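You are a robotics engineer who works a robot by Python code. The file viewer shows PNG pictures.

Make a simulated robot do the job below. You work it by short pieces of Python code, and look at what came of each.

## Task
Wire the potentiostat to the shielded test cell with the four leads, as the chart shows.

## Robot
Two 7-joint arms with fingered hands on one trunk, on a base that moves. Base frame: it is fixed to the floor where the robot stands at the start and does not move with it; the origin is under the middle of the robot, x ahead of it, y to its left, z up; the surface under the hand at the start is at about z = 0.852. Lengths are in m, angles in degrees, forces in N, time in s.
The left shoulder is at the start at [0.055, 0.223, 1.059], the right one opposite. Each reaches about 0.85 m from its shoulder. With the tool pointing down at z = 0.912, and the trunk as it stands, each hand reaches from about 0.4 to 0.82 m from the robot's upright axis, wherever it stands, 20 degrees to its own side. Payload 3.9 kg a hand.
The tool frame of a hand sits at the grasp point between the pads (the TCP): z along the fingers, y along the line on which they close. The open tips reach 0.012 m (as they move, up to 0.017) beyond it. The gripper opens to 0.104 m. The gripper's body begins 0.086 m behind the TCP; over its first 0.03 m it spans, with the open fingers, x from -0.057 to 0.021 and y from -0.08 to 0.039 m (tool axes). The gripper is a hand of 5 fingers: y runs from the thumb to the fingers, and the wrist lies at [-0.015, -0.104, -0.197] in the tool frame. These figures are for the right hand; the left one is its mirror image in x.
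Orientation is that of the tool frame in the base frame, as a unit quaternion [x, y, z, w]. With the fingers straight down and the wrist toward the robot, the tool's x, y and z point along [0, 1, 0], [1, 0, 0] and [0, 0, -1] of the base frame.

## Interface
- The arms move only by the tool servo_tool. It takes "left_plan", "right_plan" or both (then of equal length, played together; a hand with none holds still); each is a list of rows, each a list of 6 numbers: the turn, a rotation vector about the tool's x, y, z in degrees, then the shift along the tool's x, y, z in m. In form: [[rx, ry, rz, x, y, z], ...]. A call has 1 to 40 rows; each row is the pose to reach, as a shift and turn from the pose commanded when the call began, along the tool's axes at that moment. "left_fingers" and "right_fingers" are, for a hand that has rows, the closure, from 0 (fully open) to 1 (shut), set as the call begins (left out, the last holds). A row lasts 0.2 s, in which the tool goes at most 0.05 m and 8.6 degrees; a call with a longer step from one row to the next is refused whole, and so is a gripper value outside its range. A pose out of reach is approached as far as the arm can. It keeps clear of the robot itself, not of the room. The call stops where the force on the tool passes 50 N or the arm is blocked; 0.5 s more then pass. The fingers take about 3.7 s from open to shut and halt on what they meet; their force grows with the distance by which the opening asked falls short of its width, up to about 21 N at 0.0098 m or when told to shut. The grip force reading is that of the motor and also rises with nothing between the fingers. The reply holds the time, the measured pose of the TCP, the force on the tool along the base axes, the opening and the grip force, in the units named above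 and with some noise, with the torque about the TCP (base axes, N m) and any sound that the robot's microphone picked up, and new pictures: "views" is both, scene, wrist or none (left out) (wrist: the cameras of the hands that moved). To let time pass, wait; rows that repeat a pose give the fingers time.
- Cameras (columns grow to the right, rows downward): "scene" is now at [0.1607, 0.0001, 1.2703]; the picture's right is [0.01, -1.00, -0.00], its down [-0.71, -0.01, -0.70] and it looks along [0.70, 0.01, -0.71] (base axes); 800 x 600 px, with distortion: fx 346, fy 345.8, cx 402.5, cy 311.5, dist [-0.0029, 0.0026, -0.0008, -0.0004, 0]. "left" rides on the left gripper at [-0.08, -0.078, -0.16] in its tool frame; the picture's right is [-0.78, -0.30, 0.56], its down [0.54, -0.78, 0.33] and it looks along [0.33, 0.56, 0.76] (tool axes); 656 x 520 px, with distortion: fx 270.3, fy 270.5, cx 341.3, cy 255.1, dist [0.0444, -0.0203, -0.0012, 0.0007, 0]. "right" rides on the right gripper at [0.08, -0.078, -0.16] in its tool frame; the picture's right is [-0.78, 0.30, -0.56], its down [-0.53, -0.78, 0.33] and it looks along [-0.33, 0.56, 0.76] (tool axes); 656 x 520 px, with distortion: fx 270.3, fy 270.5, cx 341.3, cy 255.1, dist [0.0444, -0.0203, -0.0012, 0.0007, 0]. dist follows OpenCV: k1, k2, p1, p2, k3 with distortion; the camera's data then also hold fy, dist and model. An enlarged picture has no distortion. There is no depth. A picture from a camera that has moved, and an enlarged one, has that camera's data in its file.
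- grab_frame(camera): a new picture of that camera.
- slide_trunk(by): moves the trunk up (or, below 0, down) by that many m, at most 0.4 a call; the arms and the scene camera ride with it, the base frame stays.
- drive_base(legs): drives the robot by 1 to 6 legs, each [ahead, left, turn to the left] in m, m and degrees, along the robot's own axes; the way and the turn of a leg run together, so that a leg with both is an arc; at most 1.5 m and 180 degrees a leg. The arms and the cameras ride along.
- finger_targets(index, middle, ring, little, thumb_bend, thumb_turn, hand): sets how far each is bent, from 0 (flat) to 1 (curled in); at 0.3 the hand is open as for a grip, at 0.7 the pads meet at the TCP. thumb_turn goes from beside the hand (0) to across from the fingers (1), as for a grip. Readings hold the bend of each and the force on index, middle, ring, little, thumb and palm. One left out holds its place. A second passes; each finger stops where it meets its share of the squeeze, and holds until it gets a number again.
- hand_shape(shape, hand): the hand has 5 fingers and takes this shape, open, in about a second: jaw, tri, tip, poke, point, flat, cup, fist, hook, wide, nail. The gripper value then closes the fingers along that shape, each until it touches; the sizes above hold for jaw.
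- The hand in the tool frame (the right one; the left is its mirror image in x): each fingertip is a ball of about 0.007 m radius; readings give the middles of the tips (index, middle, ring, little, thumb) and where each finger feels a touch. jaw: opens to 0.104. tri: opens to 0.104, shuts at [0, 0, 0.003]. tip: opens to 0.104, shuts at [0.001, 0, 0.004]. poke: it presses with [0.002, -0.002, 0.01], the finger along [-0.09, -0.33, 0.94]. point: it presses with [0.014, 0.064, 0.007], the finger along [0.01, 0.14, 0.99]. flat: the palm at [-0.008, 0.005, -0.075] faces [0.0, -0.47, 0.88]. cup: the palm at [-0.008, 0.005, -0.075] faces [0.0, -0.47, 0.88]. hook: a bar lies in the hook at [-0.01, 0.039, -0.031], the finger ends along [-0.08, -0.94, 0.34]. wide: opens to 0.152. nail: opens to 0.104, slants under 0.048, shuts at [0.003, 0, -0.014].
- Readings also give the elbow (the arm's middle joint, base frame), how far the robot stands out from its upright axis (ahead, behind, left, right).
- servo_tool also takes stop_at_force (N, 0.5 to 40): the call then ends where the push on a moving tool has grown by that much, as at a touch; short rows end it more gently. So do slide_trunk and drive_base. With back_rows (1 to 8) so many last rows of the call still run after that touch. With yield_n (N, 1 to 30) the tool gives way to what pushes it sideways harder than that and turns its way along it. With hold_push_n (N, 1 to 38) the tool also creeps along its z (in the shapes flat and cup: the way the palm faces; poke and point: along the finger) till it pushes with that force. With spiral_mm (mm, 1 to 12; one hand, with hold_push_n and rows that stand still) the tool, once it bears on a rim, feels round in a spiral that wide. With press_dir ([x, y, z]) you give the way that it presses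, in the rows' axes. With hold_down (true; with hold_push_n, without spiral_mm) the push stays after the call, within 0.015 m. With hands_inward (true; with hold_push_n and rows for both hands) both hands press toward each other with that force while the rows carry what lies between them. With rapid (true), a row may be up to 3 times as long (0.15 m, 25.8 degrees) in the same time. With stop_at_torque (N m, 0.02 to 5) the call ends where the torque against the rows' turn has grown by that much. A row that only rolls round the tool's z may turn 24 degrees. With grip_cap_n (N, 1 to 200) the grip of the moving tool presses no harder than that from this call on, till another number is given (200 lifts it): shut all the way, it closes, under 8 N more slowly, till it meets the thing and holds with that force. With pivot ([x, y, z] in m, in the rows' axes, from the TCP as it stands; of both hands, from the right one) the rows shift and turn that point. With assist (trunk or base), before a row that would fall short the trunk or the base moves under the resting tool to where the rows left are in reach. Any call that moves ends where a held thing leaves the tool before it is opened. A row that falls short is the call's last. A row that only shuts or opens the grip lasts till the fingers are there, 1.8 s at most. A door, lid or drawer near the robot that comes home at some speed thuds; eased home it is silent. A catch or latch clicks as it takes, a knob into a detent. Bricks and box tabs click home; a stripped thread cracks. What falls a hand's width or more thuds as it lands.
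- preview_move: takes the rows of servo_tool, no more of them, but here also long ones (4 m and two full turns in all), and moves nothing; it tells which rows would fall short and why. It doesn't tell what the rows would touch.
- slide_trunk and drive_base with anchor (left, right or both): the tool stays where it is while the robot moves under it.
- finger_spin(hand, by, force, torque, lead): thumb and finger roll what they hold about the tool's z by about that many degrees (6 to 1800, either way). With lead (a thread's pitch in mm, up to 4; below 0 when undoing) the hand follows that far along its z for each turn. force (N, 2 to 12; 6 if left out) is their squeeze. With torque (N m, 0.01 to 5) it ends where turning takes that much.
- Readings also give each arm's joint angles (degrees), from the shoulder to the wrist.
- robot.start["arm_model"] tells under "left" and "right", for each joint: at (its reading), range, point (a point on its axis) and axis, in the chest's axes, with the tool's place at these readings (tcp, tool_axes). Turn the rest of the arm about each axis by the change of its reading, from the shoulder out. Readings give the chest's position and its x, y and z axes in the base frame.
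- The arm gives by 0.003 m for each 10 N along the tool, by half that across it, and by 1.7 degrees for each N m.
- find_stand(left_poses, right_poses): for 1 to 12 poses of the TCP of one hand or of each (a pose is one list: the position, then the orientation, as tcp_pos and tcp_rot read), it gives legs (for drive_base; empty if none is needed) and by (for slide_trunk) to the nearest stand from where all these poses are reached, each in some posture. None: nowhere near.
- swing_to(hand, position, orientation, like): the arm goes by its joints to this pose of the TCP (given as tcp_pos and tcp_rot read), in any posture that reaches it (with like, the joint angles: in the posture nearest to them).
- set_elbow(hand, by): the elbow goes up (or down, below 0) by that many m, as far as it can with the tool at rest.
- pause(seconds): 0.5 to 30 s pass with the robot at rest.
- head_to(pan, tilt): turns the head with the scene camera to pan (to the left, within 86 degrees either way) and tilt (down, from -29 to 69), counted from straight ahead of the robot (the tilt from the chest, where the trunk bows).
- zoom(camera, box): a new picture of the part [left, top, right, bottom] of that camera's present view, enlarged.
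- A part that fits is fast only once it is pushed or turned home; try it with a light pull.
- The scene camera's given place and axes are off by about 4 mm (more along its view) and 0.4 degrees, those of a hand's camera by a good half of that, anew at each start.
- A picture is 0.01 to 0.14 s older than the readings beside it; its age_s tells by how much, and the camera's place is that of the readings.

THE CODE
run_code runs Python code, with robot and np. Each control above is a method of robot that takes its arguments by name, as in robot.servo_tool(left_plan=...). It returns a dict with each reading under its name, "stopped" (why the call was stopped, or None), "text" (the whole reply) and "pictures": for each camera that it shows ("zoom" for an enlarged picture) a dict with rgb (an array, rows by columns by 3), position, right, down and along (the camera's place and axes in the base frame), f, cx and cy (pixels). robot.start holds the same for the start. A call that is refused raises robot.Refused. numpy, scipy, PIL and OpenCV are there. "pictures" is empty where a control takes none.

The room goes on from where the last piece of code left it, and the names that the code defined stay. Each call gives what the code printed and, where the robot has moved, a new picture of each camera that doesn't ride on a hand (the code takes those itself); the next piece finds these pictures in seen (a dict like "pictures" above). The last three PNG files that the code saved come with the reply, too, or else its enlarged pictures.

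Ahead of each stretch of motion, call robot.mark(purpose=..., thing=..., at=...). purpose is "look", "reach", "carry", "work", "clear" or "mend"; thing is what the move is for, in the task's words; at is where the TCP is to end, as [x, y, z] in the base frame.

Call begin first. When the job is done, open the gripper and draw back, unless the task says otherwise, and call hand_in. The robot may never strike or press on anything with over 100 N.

Request:
begin()

```text
The code runs in /workdir/runs/start0.
time_s: 0.0
left_tcp_pos: [0.5775, 0.1541, 1.1389]
left_tcp_rot: [0.706, 0.708, 0.0, -0.001]
left_wrist_force: [-0.9, 0.2, 0.5]
left_wrist_torque: [-0.01, 0.02, -0.02]
left_grip_width: 0.1037
left_finger_force: 0.0
left_shape: jaw
left_bend: [0.3, 0.3, 0.3, 0.3, 0.3, 0.97]
left_finger forces: [0.0, 0.0, 0.0, 0.0, 0.0, 0.1]
left_fingertips: [[-0.0069, 0.0579, 0.0028], [0.0111, 0.0593, 0.0043], [0.0289, 0.0603, 0.0002], [0.0432, 0.0569, -0.0198], [-0.0002, -0.0598, 0.0022]]
left_joint angles: [105.1, 21.7, -42.4, 81.4, 52.7, -115.4, 38.8]
left_elbow: [0.3618, 0.3307, 1.1057]
right_tcp_pos: [0.5404, -0.2735, 1.2447]
right_tcp_rot: [0.707, 0.707, 0.0, 0.0]
right_wrist_force: [0.4, 0.0, -0.1]
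right_wrist_torque: [0.02, 0.02, 0.0]
right_grip_width: 0.1038
right_finger_force: 0.0
right_shape: jaw
right_bend: [0.3, 0.3, 0.3, 0.3, 0.3, 0.97]
right_finger forces: [0.0, 0.1, 0.0, 0.0, 0.0, 0.0]
right_fingertips: [[0.006, 0.0584, 0.0027], [-0.011, 0.0593, 0.0044], [-0.0282, 0.0593, -0.0005], [-0.0436, 0.0566, -0.0186], [0.0005, -0.0587, 0.0024]]
right_joint angles: [135.4, 38.4, -72.9, 68.5, -96.8, 105.2, -150.8]
right_elbow: [0.27, -0.4142, 1.2242]
trunk travel left (down, up): [-0.182, 0.209]
robot x, y, heading: [-0.0004, 0.0006, 0.1]
stands out: [0.654, 0.421, 0.41, 0.485]
chest position: [0.0187, -0.0007, 1.0644]
chest axes: [[0.9874, 0.0001, -0.1586], [0.0, 1.0, 0.0006], [0.1586, -0.0006, 0.9874]]
head pan, tilt: [0.5, 36.4]
at 0 s; pictures: scene
```

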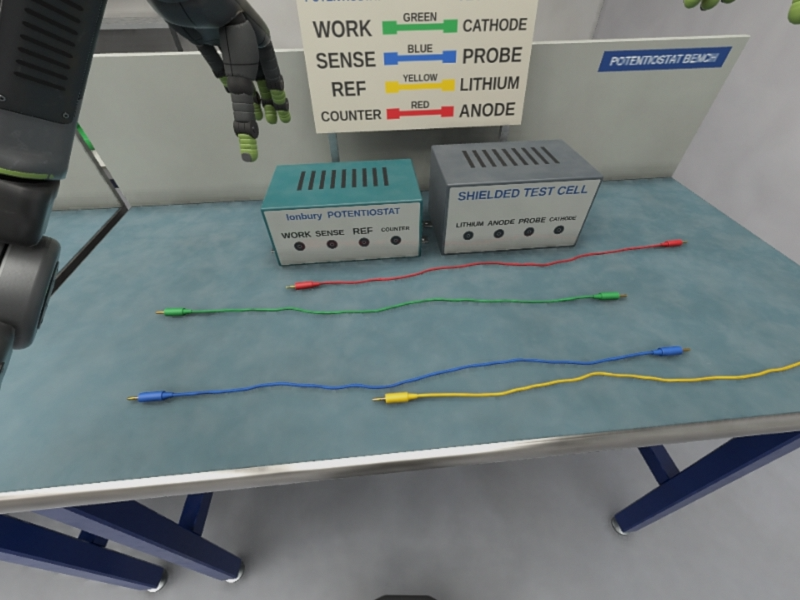

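```python
import json
print(robot.start.keys())
for k,v in robot.start.items():
    if k not in('pictures','text'): print(k, v)
p=robot.start['pictures']['scene']
print({k:v for k,v in p.items() if k!='rgb'})
z1=robot.zoom(camera='scene',box=[280,0,560,140])
z2=robot.zoom(camera='scene',box=[250,150,450,300])
z3=robot.zoom(camera='scene',box=[420,130,620,280])
```

```text
dict_keys(['stopped', 'text', 'time_s', 'left_tcp_pos', 'left_tcp_rot', 'left_wrist_force', 'left_wrist_torque', 'left_grip_width', 'left_finger_force', 'left_shape', 'left_bend', 'left_finger forces', 'left_fingertips', 'left_joint angles', 'left_elbow', 'right_tcp_pos', 'right_tcp_rot', 'right_wrist_force', 'right_wrist_torque', 'right_grip_width', 'right_finger_force', 'right_shape', 'right_bend', 'right_finger forces', 'right_fingertips', 'right_joint angles', 'right_elbow', 'trunk travel left (down, up)', 'robot x, y, heading', 'stands out', 'chest position', 'chest axes', 'head pan, tilt', 'pictures', 'arm_model'])
stopped None
time_s 0.0
left_tcp_pos [0.5775, 0.1541, 1.1389]
left_tcp_rot [0.706, 0.708, 0.0, -0.001]
left_wrist_force [-0.9, 0.2, 0.5]
left_wrist_torque [-0.01, 0.02, -0.02]
left_grip_width 0.1037
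left_finger_force 0.0
left_shape jaw
left_bend [0.3, 0.3, 0.3, 0.3, 0.3, 0.97]
left_finger forces [0.0, 0.0, 0.0, 0.0, 0.0, 0.1]
left_fingertips [[-0.0069, 0.0579, 0.0028], [0.0111, 0.0593, 0.0043], [0.0289, 0.0603, 0.0002], [0.0432, 0.0569, -0.0198], [-0.0002, -0.0598, 0.0022]]
left_joint angles [105.1, 21.7, -42.4, 81.4, 52.7, -115.4, 38.8]
left_elbow [0.3618, 0.3307, 1.1057]
right_tcp_pos [0.5404, -0.2735, 1.2447]
right_tcp_rot [0.707, 0.707, 0.0, 0.0]
right_wrist_force [0.4, 0.0, -0.1]
right_wrist_torque [0.02, 0.02, 0.0]
right_grip_width 0.1038
right_finger_force 0.0
right_shape jaw
right_bend [0.3, 0.3, 0.3, 0.3, 0.3, 0.97]
right_finger forces [0.0, 0.1, 0.0, 0.0, 0.0, 0.0]
right_fingertips [[0.006, 0.0584, 0.0027], [-0.011, 0.0593, 0.0044], [-0.0282, 0.0593, -0.0005], [-0.0436, 0.0566, -0.0186], [0.0005, -0.0587, 0.0024]]
right_joint angles [135.4, 38.4, -72.9, 68.5, -96.8, 105.2, -150.8]
right_elbow [0.27, -0.4142, 1.2242]
trunk travel left (down, up) [-0.182, 0.209]
robot x, y, heading [-0.0004, 0.0006, 0.1]
stands out [0.654, 0.421, 0.41, 0.485]
chest position [0.0187, -0.0007, 1.0644]
chest axes [[0.9874, 0.0001, -0.1586], [0.0, 1.0, 0.0006], [0.1586, -0.0006, 0.9874]]
head pan, tilt [0.5, 36.4]
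arm_model {'left': {'at': [105.1, 21.67, -42.44, 81.44, 52.71, -115.38, 38.79], 'range': [[-66.0, 170.0], [-23.0, 147.0], [-147.0, 147.0], [2.0, 144.0], [-164.0, 164.0], [-115.0, 115.0], [-172.0, 172.0]], 'point': [[0.0373, 0.1541, 0.0002], [0.0374, 0.2236, 0.0002], [0.1255, 0.2599, 0.0242], [0.332, 0.3321, 0.0957], [0.367, 0.2866, 0.1762], [0.4038, 0.1705, 0.3419], [0.4435, 0.1705, 0.3037]], 'axis': [[-0.0001, -1.0, 0.0006], [-0.2629, 0.0006, 0.9648], [-0.8966, -0.3694, -0.2441], [0.4403, -0.6861, -0.5791], [-0.1793, 0.5648, -0.8055], [-0.4332, -0.7805, -0.4507], [-0.7211, 0.0002, 0.6928]], 'slides': [False, False, False, False, False, False, False], 'tcp': [0.5383, 0.1554, 0.1637], 'tool_axes': [[-0.001, 1.0, -0.0013], [0.9873, 0.0012, 0.159], [0.159, -0.0011, -0.9873]]}, 'right': {'at': [135.36, 38.37, -72.95, 68.52, -96.76, 105.23, -150.83], 'range': [[-66.0, 170.0], [-23.0, 147.0], [-147.0, 147.0], [2.0, 144.0], [-164.0, 164.0], [-115.0, 115.0], [-172.0, 172.0]], 'point': [[0.0373, -0.1529, 0.0004], [0.0373, -0.2225, 0.0005], [0.0913, -0.2834, 0.0555], [0.2215, -0.4107, 0.1963], [0.2683, -0.3822, 0.2786], [0.3492, -0.2854, 0.4409], [0.3889, -0.2855, 0.4029]], 'axis': [[-0.0001, -1.0, 0.0006], [0.7133, -0.0005, -0.7009], [0.5495, -0.6205, 0.5596], [-0.8095, -0.2295, 0.5404], [0.3937, 0.4707, 0.7896], [-0.3372, 0.873, -0.3523], [0.7217, -0.0005, -0.6922]], 'slides': [False, False, False, False, False, False, False], 'tcp': [0.4838, -0.2705, 0.2629], 'tool_axes': [[0.0002, 1.0, -0.0005], [0.9871, -0.0001, 0.1599], [0.1599, -0.0005, -0.9871]]}}
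{'position': array([1.6070e-01, 1.0000e-04, 1.2703e+00]), 'right': array([ 0.0089, -1.    , -0.002 ]), 'down': array([-0.7131, -0.005 , -0.7011]), 'along': array([ 0.7011,  0.0077, -0.7131]), 'f': 346.0, 'cx': 402.5, 'cy': 311.5, 'fy': 345.8, 'dist': array([-0.0029,  0.0026, -0.0008, -0.0004,  0.    ]), 'model': 'radial', 'age_s': 0.023}
at 0 s; pictures: 002_zoom.png, 003_zoom.png, 004_zoom.png
```

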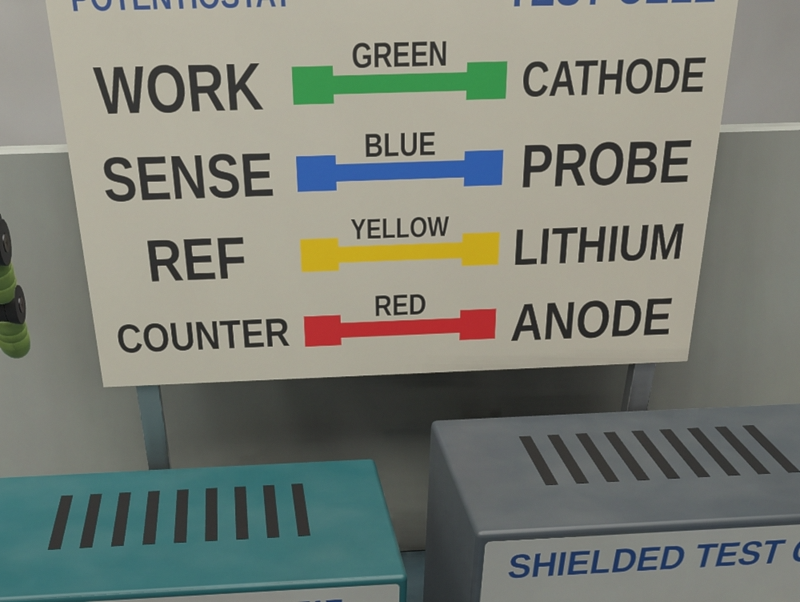

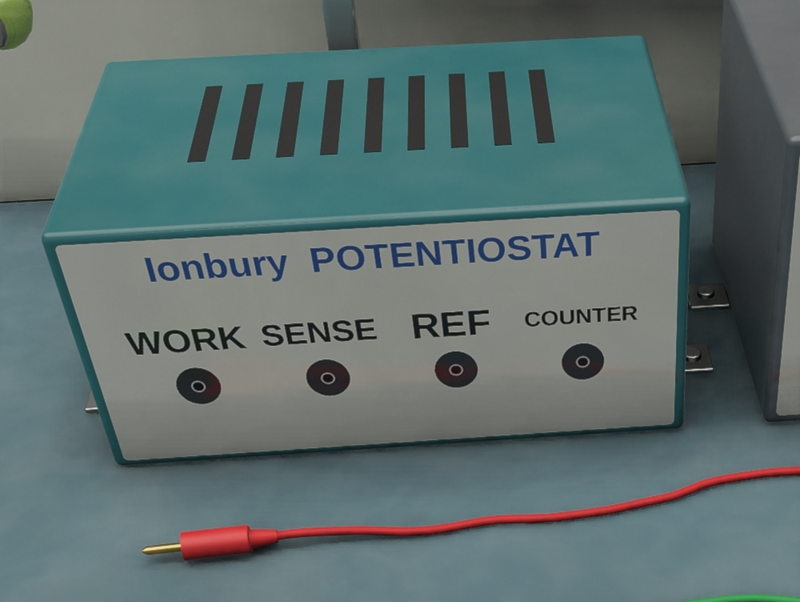

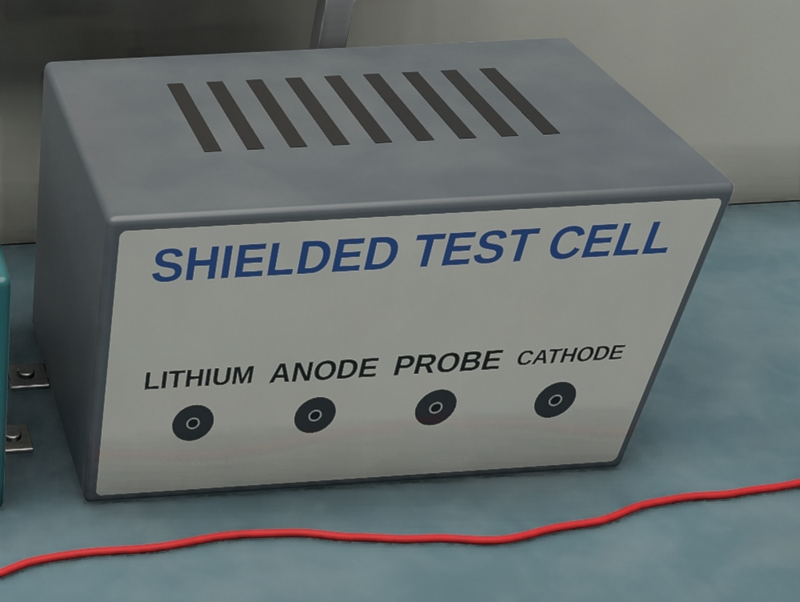

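```python
from PIL import Image
import cv2
from scipy.spatial.transform import Rotation as Rot
def save(p,name):
    Image.fromarray(p['rgb'] if isinstance(p,dict) else p).save(name)
L0=robot.grab_frame(camera='left')['pictures']['left']
R0=robot.grab_frame(camera='right')['pictures']['right']
save(L0,'L0.png'); save(R0,'R0.png')
print({k:v for k,v in L0.items() if k!='rgb'})
print({k:v for k,v in z2['pictures']['zoom'].items() if k!='rgb'})
import os; print(os.getcwd(), os.listdir('.'))
```

```text
{'position': array([0.5007, 0.0729, 1.2987]), 'right': array([-0.295 , -0.7755, -0.5582]), 'down': array([-0.7772,  0.5346, -0.332 ]), 'along': array([ 0.5558,  0.3359, -0.7604]), 'f': 270.3, 'cx': 341.3, 'cy': 255.1, 'fy': 270.5, 'dist': array([ 0.0444, -0.0203, -0.0012,  0.0007,  0.    ]), 'model': 'radial', 'age_s': 0.041}
{'position': array([1.6070e-01, 1.0000e-04, 1.2703e+00]), 'right': array([ 0.0089, -1.    , -0.002 ]), 'down': array([-0.7131, -0.005 , -0.7011]), 'along': array([ 0.7011,  0.0077, -0.7131]), 'f': 1383.8, 'cx': 609.8, 'cy': 646.5, 'age_s': 0.023}
/workdir/runs/start0 ['now.json', '.link', '.new', 'R0.png', '.mark', '.shown', 'printed.txt', 'pics', 'L0.png']
at 0 s; pictures: L0.png, R0.png
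```

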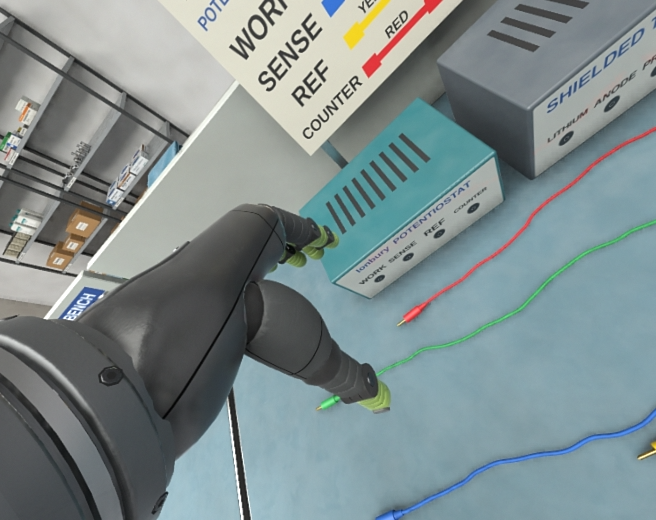

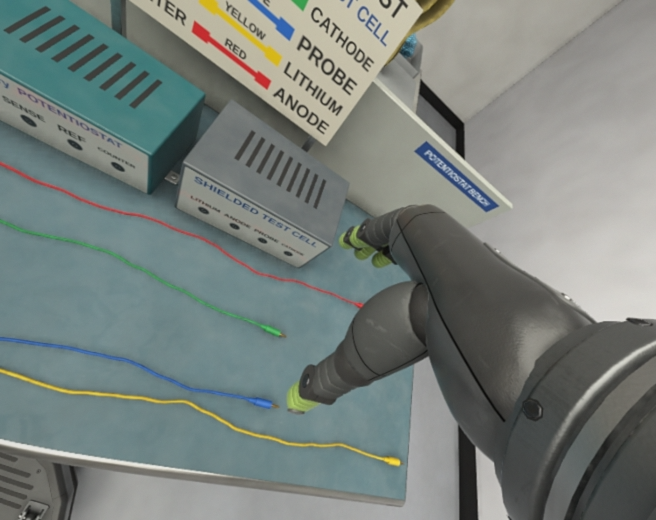

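```python
def ray(p,u,v):
    fx=p['f']; fy=p.get('fy',fx)
    if 'dist' in p and p['dist'] is not None:
        K=np.array([[fx,0,p['cx']],[0,fy,p['cy']],[0,0,1]])
        xy=cv2.undistortPoints(np.array([[[u,v]]],float),K,np.array(p['dist'],float))[0,0]
    else: xy=np.array([(u-p['cx'])/fx,(v-p['cy'])/fy])
    d=np.array(p['along'])+xy[0]*np.array(p['right'])+xy[1]*np.array(p['down'])
    return np.array(p['position'],float),d/np.linalg.norm(d)
def onz(p,u,v,z):
    o,d=ray(p,u,v); return o+d*(z-o[2])/d[2]
def proj(p,X):
    X=np.array(X,float)-np.array(p['position'])
    c=np.array([X@p['right'],X@p['down'],X@p['along']]); x,y=c[0]/c[2],c[1]/c[2]
    if 'dist' in p and p['dist'] is not None:
        k1,k2,p1,p2,k3=p['dist']; r2=x*x+y*y; f=1+k1*r2+k2*r2*r2+k3*r2**3
        x,y=x*f+2*p1*x*y+p2*(r2+2*x*x), y*f+p1*(r2+2*y*y)+2*p2*x*y
    return np.array([p['f']*x+p['cx'],p.get('fy',p['f'])*y+p['cy']])
def tri(rays):
    A=np.zeros((3,3));b=np.zeros(3)
    for o,d in rays:
        M=np.eye(3)-np.outer(d,d);A+=M;b+=M@o
    X=np.linalg.solve(A,b)
    return X,[np.linalg.norm(np.cross(X-o,d)) for o,d in rays]
def zm(cam,box): return robot.zoom(camera=cam,box=[int(round(b)) for b in box])['pictures']['zoom']
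S0=robot.start['pictures']['scene']
np.set_printoptions(precision=4,suppress=True)
cs={'redL':(303,286),'redR':(672,243),'greenL':(173,312),'greenR':(610,296),'blueL':(150,397),'blueR':(670,351),'yelL':(396,398)}
ZP={}
tiles=[]
for k,(u,v) in cs.items():
    ZP[k]=zm('scene',[u-64,v-48,u+64,v+48])
    print(k,ZP[k]['rgb'].shape,ZP[k]['f'],onz(S0,u,v,0.858))
    tiles.append(ZP[k]['rgb'][200:400,200:600])
tiles.append(np.zeros_like(tiles[0]))
im=np.vstack([np.hstack(tiles[i:i+2]) for i in range(0,8,2)])
save(im,'plugs.png')
print(onz(R0,392,461,0.858),onz(R0,260,403,0.858),onz(R0,272,331,0.858))
```

```text
redL (602, 800, 3) 2162.8 [0.6293 0.1845 0.858 ]
redR (602, 800, 3) 2157.2 [ 0.7685 -0.552   0.858 ]
greenL (602, 800, 3) 2162.8 [0.5619 0.3881 0.858 ]
greenR (602, 800, 3) 2154.4 [ 0.6063 -0.3576  0.858 ]
blueL (602, 800, 3) 2161.5 [0.4018 0.343  0.858 ]
blueR (602, 800, 3) 2155.8 [ 0.4853 -0.3978  0.858 ]
yelL (602, 800, 3) 2160.0 [0.4031 0.0118 0.858 ]
[ 0.4789 -0.7199  0.858 ] [ 0.4851 -0.3848  0.858 ] [ 0.6063 -0.3474  0.858 ]
at 0 s; pictures: plugs.png
```

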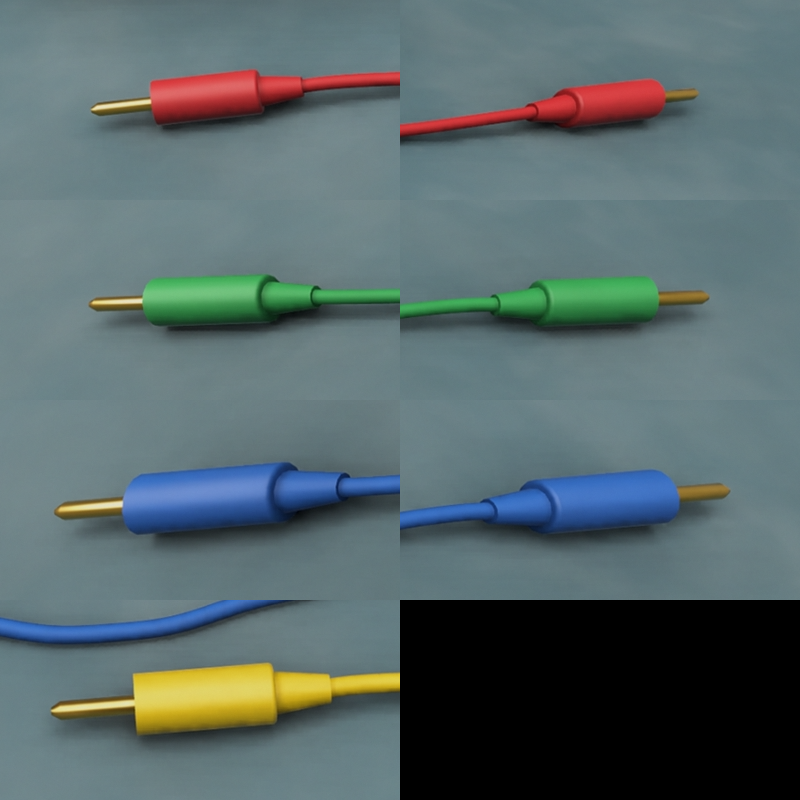

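```python
SP=zm('scene',[275,190,415,295]); SC=zm('scene',[440,175,580,280])
save(SP,'SP.png'); save(SC,'SC.png')
LP=zm('left',[350,170,520,305]); save(LP,'LP.png')
LC=zm('left',[520,70,656,178])
RP=zm('right',[0,90,170,225]); RC=zm('right',[170,160,330,287])
```

```text
at 0 s; pictures: SP.png, SC.png, LP.png
```

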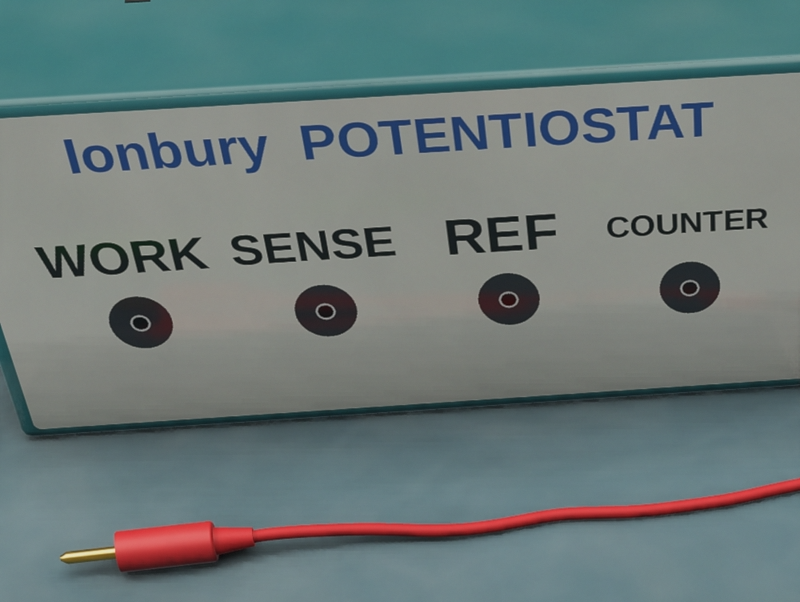

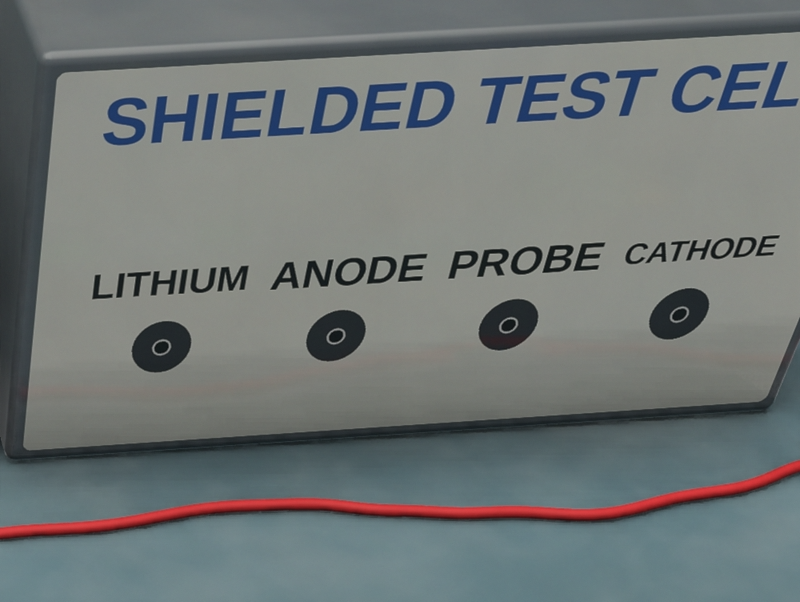

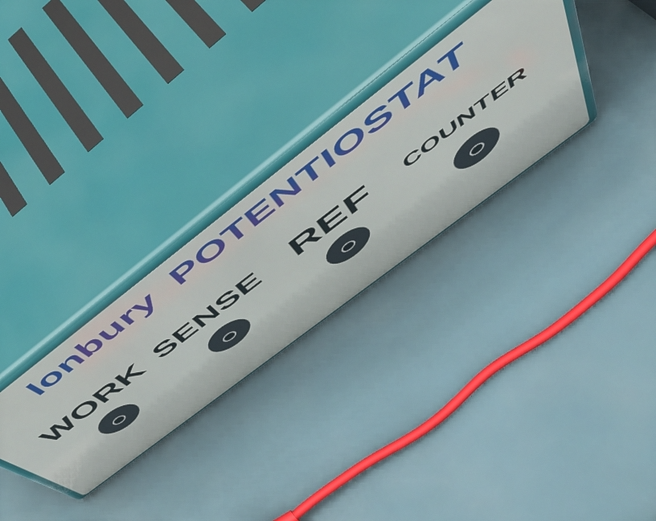

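```python
save(LC,'LC.png'); save(RP,'RP.png'); save(RC,'RC.png')
```

```text
at 0 s; pictures: LC.png, RP.png, RC.png
```

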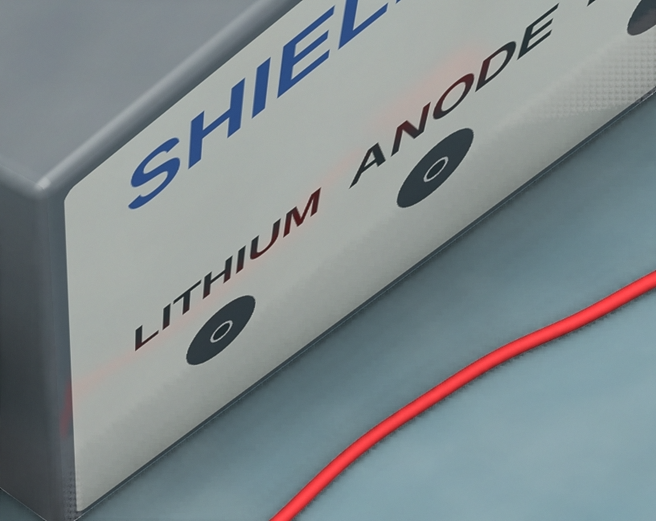

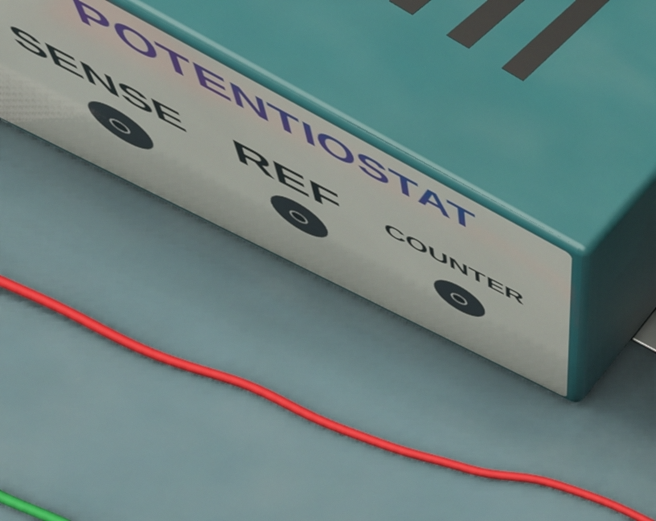

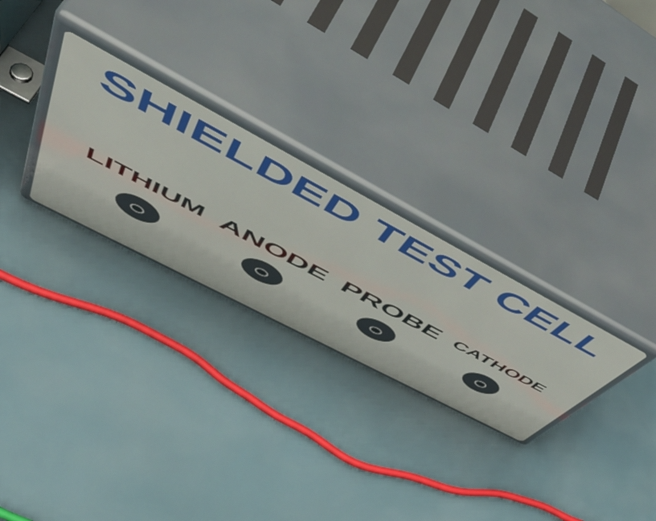

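```python
obs={'WORK':[(SP,140.7,323),(LP,119,419.5)],
'SENSE':[(SP,325.5,311.3),(LP,229.3,336),(RP,120.5,125.5)],
'REF':[(SP,508.7,299.5),(LP,348,246.5),(RP,299,216.7)],
'COUNTER':[(SP,689.5,288),(LP,476.7,149),(RP,459,298.5)],
'LITHIUM':[(SC,161.5,347.3),(LC,221,331),(RC,137,207.7)],
'ANODE':[(SC,336,336.3),(LC,436,169),(RC,261.5,271.7)],
'PROBE':[(SC,508.5,325.3),(RC,376,330)],
'CATHODE':[(SC,679.5,314.5),(RC,480.5,383.7)]}
SK={}
for k,o in obs.items():
    X,e=tri([ray(*a) for a in o]); SK[k]=X; print(k,X,np.array(e)*1000)
    if len(o)==3:
        for i,j in((0,1),(0,2),(1,2)):
            X,e=tri([ray(*o[i]),ray(*o[j])]); print('    ',i,j,X,np.array(e)*1000)
print('corners',tri([ray(SP,27,434),ray(LP,83,498)]),tri([ray(SC,770,408),ray(RC,524,443)]),tri([ray(LP,594,123),ray(RP,577,402)]))
pp={'redL':((91,109),(152,103),(260,92)),'redR':((297,93),(262,98),(170,108)),
'greenL':((89,103),(147,102),(268,98)),'greenR':((310,97),(255,99),(140,103)),
'blueL':((54,112),(130,105),(282,92)),'blueR':((331,89),(272,95),(135,107)),'yelL':((51,110),(135,104),(275,93))}
PL={}
for k,v in pp.items():
    P=[onz(ZP[k],u+200,w+200,0.8585) for u,w in v]
    d=P[0]-P[2]
    PL[k]=P
    print(k,(P[1]+P[2])/2,np.degrees(np.arctan2(d[1],d[0])),np.linalg.norm(P[0]-P[1]),np.linalg.norm(P[1]-P[2]))
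for uv in [(0,497),(400,455),(800,413),(672,178),(130,207)]: print(uv,onz(S0,*uv,0.852))
print(onz(R0,405,502,.852),onz(R0,413,370,.852))
```

```text
WORK [0.713  0.2029 0.8851] [0.1375 0.1375]
SENSE [0.71   0.1405 0.8954] [3.0772 3.9157 3.5903]
     0 1 [0.7191 0.1413 0.8859] [0.3964 0.3964]
     0 2 [0.7066 0.1404 0.8964] [2.5338 2.5338]
     1 2 [0.7052 0.137  0.9074] [2.314 2.314]
REF [0.716  0.0805 0.8961] [3.0922 3.6954 3.3481]
     0 1 [0.7249 0.0799 0.887 ] [0.4165 0.4165]
     0 2 [0.7128 0.0805 0.897 ] [2.4772 2.4772]
     1 2 [0.7121 0.079  0.9061] [2.2053 2.2053]
COUNTER [0.7221 0.0206 0.8968] [3.1229 3.6705 3.2275]
     0 1 [0.7308 0.0187 0.888 ] [0.5916 0.5916]
     0 2 [0.719  0.0208 0.8974] [2.4414 2.4414]
     1 2 [0.7186 0.0204 0.9058] [2.1778 2.1778]
LITHIUM [ 0.7366 -0.1188  0.8978] [3.4048 3.3331 3.1423]
     0 1 [ 0.7451 -0.1237  0.8897] [0.4363 0.4363]
     0 2 [ 0.7335 -0.1184  0.8986] [2.682 2.682]
     1 2 [ 0.7339 -0.1166  0.9049] [1.9609 1.9609]
ANODE [ 0.7427 -0.1785  0.8981] [3.4291 3.1773 3.0917]
     0 1 [ 0.751  -0.1845  0.8905] [0.2835 0.2835]
     0 2 [ 0.7395 -0.178   0.8992] [2.699 2.699]
     1 2 [ 0.7404 -0.1756  0.9044] [1.9088 1.9088]
PROBE [ 0.7458 -0.2376  0.8995] [2.7456 2.7456]
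CATHODE [ 0.7515 -0.2968  0.9003] [2.9409 2.9409]
corners (array([0.7088, 0.2509, 0.8413]), [np.float64(0.0004497208346521597), np.float64(0.0004497208346521468)]) (array([ 0.7581, -0.3439,  0.8579]), [np.float64(0.0037543699806466893), np.float64(0.0037543699806468185)]) (array([ 0.7272, -0.0256,  0.8584]), [np.float64(0.0013437135438518532), np.float64(0.0013437135438516311)])
redL [0.6301 0.1828 0.8585] 99.30257500549956 0.01714890675379972 0.03059868197516353
redR [ 0.7664 -0.5559  0.8585] -79.17220308639355 0.013560592109693384 0.034006724159035905
greenL [0.5616 0.3856 0.8585] 92.67484499087439 0.015325631215348027 0.031716378107720565
greenR [ 0.6055 -0.3565  0.8585] -86.70819422890885 0.01576688575986298 0.032844308995567346
blueL [0.4021 0.3414 0.8585] 96.3845106383075 0.01550334595474788 0.03133131093954321
blueR [ 0.4848 -0.3981  0.8585] -83.35358682295424 0.015349693519804855 0.03499622900346231
yelL [0.4033 0.0106 0.8585] 95.33303037912368 0.017972303375372024 0.030145172223463843
(0, 497) [0.2793 0.4485 0.852 ]
(400, 455) [0.3292 0.0054 0.852 ]
(800, 413) [ 0.3881 -0.5187  0.852 ]
(672, 178) [ 1.0864 -0.7251  0.852 ]
(130, 207) [0.9211 0.666  0.852 ]
[ 0.4193 -0.7806  0.852 ] [ 0.6863 -0.75    0.852 ]
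at 0 s; pictures: none, as the robot has not moved
```

```python
AM=robot.start['arm_model']
def fk(h,q,pts=False):
    m=AM[h]; R=np.eye(3); t=np.zeros(3); P=[];A=[]
    for i in range(7):
        a=np.array(m['axis'][i]); a/=np.linalg.norm(a); p=np.array(m['point'][i])
        P.append(R@p+t);A.append(R@a)
        Ri=Rot.from_rotvec(a*np.radians(q[i]-m['at'][i])).as_matrix()
        t=R@(p-Ri@p)+t; R=R@Ri
    T=R@np.array(m['tcp'])+t; Rt=R@np.array(m['tool_axes']).T
    return (T,Rt,np.array(P),np.array(A)) if pts else (T,Rt)
for h in('left','right'):
    T,Rt,P,A=fk(h,AM[h]['at'],True)
    print(h,np.linalg.norm(P[3]-P[1]),np.linalg.norm(P[5]-P[3]),Rt.T@(P[5]-T),Rt.T@(P[6]-T),Rt.T@A[6])
    print(fk(h,[0,0,0,0,0,0,0],True))
H=zm('scene',[130,0,350,165]); save(H,'H.png')
H2=zm('left',[200,170,480,430]); save(H2,'H2.png')
def quat(R): return list(Rot.from_matrix(R).as_quat())
def Rdown(yaw): # tool y along heading yaw
    c,s=np.cos(np.radians(yaw)),np.sin(np.radians(yaw))
    return np.array([[-s,c,0],[c,s,0],[0,0,-1]]).T
print(robot.find_stand(right_poses=[[0.69,0.2,0.9]+quat(Rdown(5.7-90)),[0.705,0.02,0.9]+quat(Rdown(5.7-90)),[0.63,0.18,0.865]+quat(Rdown(9)),[0.56,0.385,0.865]+quat(Rdown(3)),[0.40,0.34,0.865]+quat(Rdown(6)),[0.40,0.01,0.865]+quat(Rdown(5))])['text'])
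print(robot.find_stand(left_poses=[[0.72,-0.12,0.9]+quat(Rdown(5.7+90)),[0.74,-0.3,0.9]+quat(Rdown(5.7+90)),[0.766,-0.556,0.865]+quat(Rdown(10)),[0.605,-0.357,0.865]+quat(Rdown(3)),[0.485,-0.4,0.865]+quat(Rdown(6)),[0.48,-0.62,0.865]+quat(Rdown(5))])['text'])
```

```text
left 0.3281488381817007 0.30312413298845076 [ 0.015  -0.1044 -0.1973] [ 0.015  -0.0713 -0.1533] [ 0.     -0.6018 -0.7987]
(array([ 0.0042,  0.2082, -0.8505]), array([[ 0.0002,  0.8002, -0.5998],
       [ 1.    , -0.0004, -0.0002],
       [-0.0004, -0.5998, -0.8002]]), array([[ 0.0373,  0.1541,  0.0002],
       [ 0.0373,  0.2236,  0.0001],
       [ 0.0376,  0.2236, -0.0982],
       [ 0.0581,  0.2234, -0.3274],
       [ 0.0383,  0.2234, -0.4243],
       [ 0.0389,  0.2233, -0.6299],
       [ 0.0391,  0.2233, -0.685 ]]), array([[-0.0001, -1.    ,  0.0006],
       [ 1.    , -0.0001,  0.0025],
       [-0.0025,  0.0005,  1.    ],
       [-0.0002, -1.    ,  0.0005],
       [-0.0026,  0.0005,  1.    ],
       [-0.0002, -1.    ,  0.0004],
       [-0.0026,  0.0004,  1.    ]]))
right 0.32815624327445 0.3030454421369838 [-0.015  -0.1044 -0.1972] [-0.0151 -0.0713 -0.1534] [-0.      0.6017  0.7987]
(array([ 0.004 , -0.2078, -0.85  ]), array([[ 0.0001,  0.8002, -0.5997],
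       [ 1.    , -0.0005, -0.0004],
       [-0.0007, -0.5997, -0.8002]]), array([[ 0.0373, -0.1529,  0.0004],
       [ 0.0373, -0.2225,  0.0004],
       [ 0.0376, -0.2225, -0.0978],
       [ 0.0581, -0.2225, -0.3271],
       [ 0.0383, -0.2227, -0.424 ],
       [ 0.0388, -0.2228, -0.6295],
       [ 0.0389, -0.2228, -0.6845]]), array([[-0.0001, -1.    ,  0.0006],
       [-1.    ,  0.0001, -0.0025],
       [ 0.0024, -0.0006, -1.    ],
       [-0.0001, -1.    ,  0.0006],
       [ 0.0025, -0.0006, -1.    ],
       [-0.    , -1.    ,  0.0006],
       [ 0.0025, -0.0007, -1.    ]]))
legs: [[0.075, 0.225, 0.0], [0.0, 0.0, 60.0]]
by: 0.2
legs: [[0.225, -0.3, 0.0], [0.0, 0.0, -30.0]]
by: 0.0
at 0 s; pictures: scene, H.png, H2.png
```

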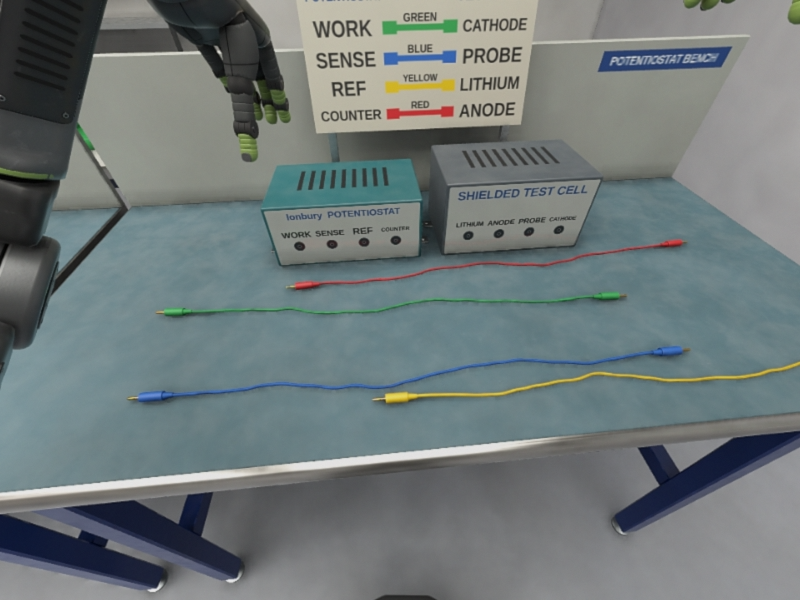

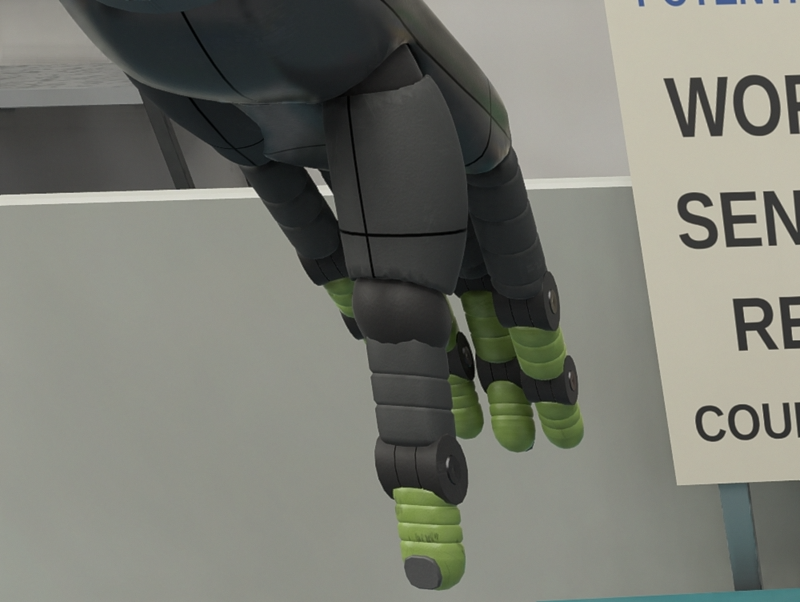

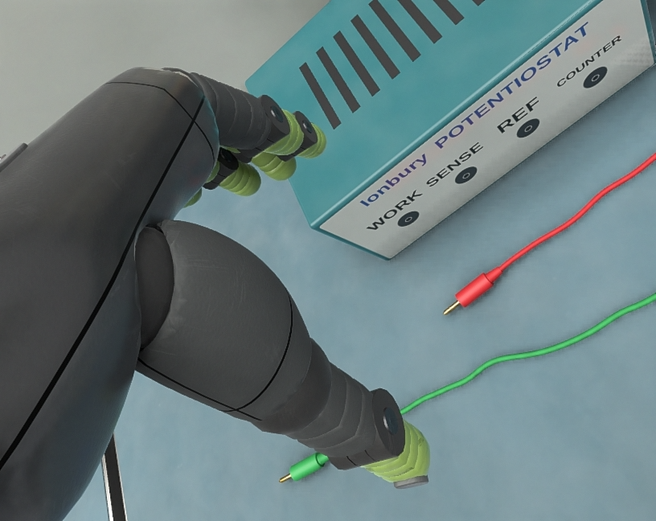

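```python
for i in range(4):
    r=robot.grab_frame(camera='right'); p=r['pictures']['right']; print(p['position'],p['along'],p['right'])
print(r.keys())
PSI=np.radians(5.7); U=np.array([np.cos(PSI),np.sin(PSI),0]); V=np.array([-np.sin(PSI),np.cos(PSI),0]); Z=np.array([0,0,1.])
def uvz(u,v,z): return u*U+v*V+z*Z
def touv(X): return np.array([X@U,X@V,X[2]])
for uv in [(620,527),(235,577),(157,587)]: print('leg',touv(onz(S0,*uv,0)))
print('base',[onz(R0,76,470,z) for z in(.15,.3)],[onz(R0,70,518,z) for z in(.15,.3)])
def onu(p,u_,v_,u0):
    o,d=ray(p,u_,v_); return touv(o+d*(u0-o@U)/(d@U))
print('tops',onu(S0,262,209,.72),onu(S0,421,200,.72),onu(S0,447,185,.72),onu(S0,603,176,.72))
X,e=tri([ray(S0,316,133),ray(L0,310,155)]);print('chart',touv(X),e)
X,e=tri([ray(S0,521,125),ray(R0,326,146)]);print('chart',touv(X),e)
from scipy.optimize import least_squares
def ik(h,Tc,Rc,q0,w=0.002):
    rg=np.array(AM[h]['range'],float); q0=np.clip(np.array(q0,float),rg[:,0]+.5,rg[:,1]-.5)
    mid=rg.mean(1); half=(rg[:,1]-rg[:,0])/2
    def f(q):
        T,R=fk(h,q)
        return np.r_[(T-Tc),0.3*Rot.from_matrix(R@Rc.T).as_rotvec(),w*((q-mid)/half)**3]
    s=least_squares(f,q0,bounds=(rg[:,0],rg[:,1]),x_scale=50,max_nfev=60)
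    return s.x,np.linalg.norm(s.fun[:6]),np.min(np.minimum(s.x-rg[:,0],rg[:,1]-s.x))
def Rplug(h,yaw,tilt,roll=0):
    # pin heading yaw (deg); index side toward the pin; tilt: tool z leans toward the pin; roll>0 brings wrist overhead
    d=np.array([np.cos(np.radians(yaw)),np.sin(np.radians(yaw)),0]); s=1 if h=='right' else -1
    t=np.radians(tilt); z=-Z*np.cos(t)+d*np.sin(t); x=s*(d*np.cos(t)+Z*np.sin(t)); y=np.cross(z,x)
    return Rot.from_rotvec(d*np.radians(roll)*s).as_matrix()@np.array([x,y,z]).T
print(Rplug('right',0,0,28)@np.array([-.015,-.104,-.197]),Rplug('left',0,0,28)@np.array([.015,-.104,-.197]))
CH0=np.array(robot.start['chest axes']).T; CP0=np.array(robot.start['chest position'])
def chest(ub,vb,hd,dz):
    Rz=Rot.from_euler('z',hd,degrees=True).as_matrix(); return uvz(ub,vb,dz)+Rz@CP0,Rz@CH0
poses=[(uvz(.645,.115,.845),Rplug('right',99,10)),(uvz(.597,.323,.845),Rplug('right',93,10)),(uvz(.434,.295,.845),Rplug('right',96,10)),(uvz(.402,-.035,.845),Rplug('right',95,10)),
(uvz(.70,-.051,.885),Rplug('right',5.7,10,15)),(uvz(.70,.129,.885),Rplug('right',5.7,10,15))]
import time;t0=time.time()
for ub,vb,hd,dz in [(.05,.3,5.7,0),(.05,.3,5.7,.1),(.05,.3,5.7,.2),(.05,.38,5.7,.1),(.02,.25,25,.1),(.0,.2,35,.1),(0,.1,40,.1)]:
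    cp,cR=chest(ub,vb,hd,dz); print(ub,vb,hd,dz)
    for T,R in poses:
        q,e,m=ik('right',cR.T@(T-cp),cR.T@R,AM['right']['at']); print('   ',np.round(q),round(e,4),round(m),np.round(touv(cp+cR@fk('right',q,True)[2][3]),2))
print(time.time()-t0)
```

```text
[ 0.4622 -0.1908  1.4065] [ 0.5548 -0.3333 -0.7624] [ 0.2972 -0.7764  0.5558]
[ 0.4622 -0.1908  1.4065] [ 0.5548 -0.3333 -0.7624] [ 0.2972 -0.7764  0.5558]
[ 0.4622 -0.1908  1.4065] [ 0.5548 -0.3333 -0.7624] [ 0.2972 -0.7764  0.5558]
[ 0.4622 -0.1908  1.4065] [ 0.5548 -0.3333 -0.7624] [ 0.2972 -0.7764  0.5558]
dict_keys(['stopped', 'text', 'taken', 'pictures'])
leg [ 0.3775 -0.7306  0.    ]
leg [0.3586 0.4624 0.    ]
leg [0.3556 0.6809 0.    ]
base [array([ 0.1875, -0.1923,  0.15  ]), array([ 0.2203, -0.1921,  0.3   ])] [array([ 0.083 , -0.2488,  0.15  ]), array([ 0.1283, -0.2418,  0.3   ])]
tops [0.72   0.1753 0.9713] [ 0.72   -0.0987  0.9744] [ 0.72   -0.1426  0.9998] [ 0.72   -0.4192  1.0038]
chart [0.9433 0.093  1.0174] [np.float64(0.0012437497922512032), np.float64(0.0012437497922510854)]
chart [ 0.9148 -0.3285  1.0304] [np.float64(0.0027623285723922674), np.float64(0.0027623285723921815)]
[-0.015  -0.0007  0.2228] [-0.015   0.0007  0.2228]
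0.05 0.3 5.7 0
    [  97.   49.  -91.   99. -116.   57. -122.] 0.0 45 [ 0.33 -0.16  1.05]
    [ 106.   19. -102.  100. -124.   69.  -83.] 0.0 40 [ 0.42 -0.01  1.09]
    [ 112.   23. -107.  135. -128.   80.  -58.] 0.0 9 [ 0.41 -0.03  1.12]
    [  45.  110.  -52.  141. -116.   37. -123.] 0.0 3 [ 0.06 -0.24  1.14]
    [ 111.   38. -106.   65. -102.   89.  -59.] 0.0 26 [ 0.37 -0.11  1.11]
    [ 113.   18. -110.   64.  -93.   92.  -42.] 0.0 23 [ 0.41 -0.01  1.13]
0.05 0.3 5.7 0.1
    [  85.   47.  -93.   95. -127.   48. -118.] 0.0 37 [ 0.34 -0.15  1.1 ]
    [  93.   18. -105.   96. -137.   65.  -79.] 0.0 27 [ 0.42 -0.    1.12]
    [  95.   22. -113.  129. -148.   82.  -58.] 0.0 15 [ 0.41 -0.03  1.13]
    [  56.   98.  -81.  135. -145.   34. -110.] 0.0 9 [ 0.09 -0.25  1.18]
    [  99.   38. -103.   65. -108.   82.  -56.] 0.0 33 [ 0.37 -0.11  1.15]
    [ 101.   18. -107.   63. -102.   86.  -39.] 0.0 29 [ 0.42 -0.01  1.17]
0.05 0.3 5.7 0.2
    [  73.   43.  -92.   85. -137.   39. -116.] 0.0 27 [ 0.34 -0.13  1.15]
    [  82.   15. -108.   86. -148.   59.  -77.] 0.0 16 [0.41 0.01 1.16]
    [  79.   22. -116.  118. -163.   77.  -60.] 0.0 1 [ 0.39 -0.03  1.14]
    [ -25.   65.   -1.  124. -148.   39. -133.] 0.0 16 [ 0.05 -0.22  1.13]
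    [  87.   34. -100.   57. -114.   73.  -55.] 0.0 42 [ 0.38 -0.09  1.2 ]
    [  89.   15. -105.   55. -110.   80.  -39.] 0.0 35 [0.42 0.01 1.2 ]
0.05 0.38 5.7 0.1
    [  85.   56.  -92.   92. -118.   42. -132.] 0.0 40 [ 0.3  -0.1   1.11]
    [  89.   32. -100.  104. -140.   64.  -87.] 0.0 24 [0.39 0.   1.11]
    [  81.   44. -101.  137. -155.   81.  -76.] 0.0 7 [ 0.34 -0.05  1.08]
    [  39.  106.  -68.  124. -128.   16. -126.] 0.0 20 [ 0.07 -0.16  1.23]
    [  97.   43.  -99.   58. -110.   79.  -67.] 0.0 36 [ 0.36 -0.05  1.15]
    [ 101.   28. -106.   66. -105.   85.  -45.] 0.0 30 [0.4  0.02 1.16]
0.02 0.25 25 0.1
    [  73.   68.  -80.  105. -134.   52. -110.] 0.0 30 [ 0.37 -0.18  1.1 ]
    [  93.   35. -104.  102. -139.   70.  -72.] 0.0 25 [ 0.47 -0.01  1.12]
    [  96.   33. -116.  133. -147.   87.  -48.] 0.0 11 [ 0.47 -0.01  1.14]
    [  91.  121. -119.  143. -153.   37. -107.] 0.0001 1 [ 0.1  -0.27  1.17]
    [  97.   63.  -99.   79. -112.   86.  -48.] 0.0 29 [ 0.4  -0.15  1.15]
    [ 103.   40. -108.   75. -103.   89.  -30.] 0.0 26 [ 0.46 -0.04  1.17]
0.0 0.2 35 0.1
    [  66.   74.  -74.  107. -136.   54. -103.] 0.0 28 [ 0.39 -0.19  1.11]
    [  93.   40. -104.  101. -138.   72.  -70.] 0.0 26 [ 0.48 -0.01  1.12]
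    [  97.   37. -116.  131. -144.   88.  -44.] 0.0 13 [0.48 0.01 1.14]
    [  96.  129. -126.  144. -155.   40. -105.] 0.0136 0 [ 0.12 -0.29  1.16]
    [  94.   72.  -95.   83. -113.   89.  -43.] 0.0 26 [ 0.41 -0.18  1.15]
    [ 103.   48. -107.   77. -103.   91.  -26.] 0.0 24 [ 0.47 -0.06  1.17]
0 0.1 40 0.1
    [  75.   67.  -83.  107. -140.   62.  -92.] 0.0 24 [ 0.45 -0.22  1.1 ]
    [  96.   30. -107.   89. -133.   72.  -66.] 0.0 31 [ 0.5  -0.01  1.14]
    [ 102.   24. -118.  118. -134.   86.  -38.] 0.0 26 [0.49 0.02 1.17]
    [ 118.  119. -147.  144. -163.   56.  -93.] 0.0525 0 [ 0.22 -0.37  1.09]
    [  98.   69. -100.   87. -110.   92.  -32.] 0.0 23 [ 0.45 -0.22  1.15]
    [ 103.   41. -109.   71.  -99.   92.  -21.] 0.0 23 [ 0.5  -0.07  1.17]
2.2338969707489014
at 0 s; pictures: none, as the robot has not moved
```

```python
robot.mark(purpose='reach',thing='red lead, potentiostat plug',at=[0.63,0.178,0.86])
r=robot.slide_trunk(by=0.12)
print(r['text'])
S1=robot.grab_frame(camera='scene')['pictures']['scene']
save(S1,'S1.png')
ST1=r
```

```text
time_s: 2.0
left_tcp_pos: [0.5788, 0.1539, 1.2585]
left_tcp_rot: [0.707, 0.707, -0.002, -0.004]
left_wrist_force: [0.6, -1.2, -0.8]
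left_wrist_torque: [0.04, -0.02, 0.0]
left_grip_width: 0.1037
left_finger_force: 0.2
left_shape: jaw
left_bend: [0.3, 0.3, 0.3, 0.3, 0.3, 0.97]
left_finger forces: [0.0, 0.0, 0.0, 0.1, 0.0, 0.1]
left_fingertips: [[-0.0069, 0.0579, 0.0028], [0.0111, 0.0593, 0.0043], [0.0289, 0.0603, 0.0002], [0.0432, 0.0569, -0.0198], [-0.0002, -0.0598, 0.0022]]
left_joint angles: [93.9, 14.3, -33.3, 72.9, 38.8, -115.0, 28.7]
left_elbow: [0.3377, 0.2948, 1.2174]
right_tcp_pos: [0.5428, -0.2718, 1.3626]
right_tcp_rot: [0.707, 0.707, 0.001, 0.0]
right_wrist_force: [0.1, -1.0, -0.2]
right_wrist_torque: [0.0, -0.02, 0.02]
right_grip_width: 0.1038
right_finger_force: 0.1
right_shape: jaw
right_bend: [0.3, 0.3, 0.3, 0.3, 0.3, 0.97]
right_finger forces: [0.0, 0.0, 0.0, 0.1, 0.0, 0.1]
right_fingertips: [[0.006, 0.0584, 0.0027], [-0.011, 0.0593, 0.0044], [-0.0282, 0.0593, -0.0005], [-0.0436, 0.0566, -0.0186], [0.0005, -0.0587, 0.0024]]
right_joint angles: [125.5, 34.6, -72.7, 61.1, -100.0, 102.0, -155.0]
right_elbow: [0.25, -0.3939, 1.3502]
trunk travel left (down, up): [-0.302, 0.089]
robot x, y, heading: [-0.0004, 0.0006, 0.1]
stands out: [0.655, 0.365, 0.368, 0.467]
chest position: [-0.0175, -0.0007, 1.1883]
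chest axes: [[0.9995, 0.0, -0.0328], [0.0, 1.0, 0.0007], [0.0328, -0.0007, 0.9995]]
head pan, tilt: [0.5, 36.4]
at 2 s; pictures: scene, S1.png
```

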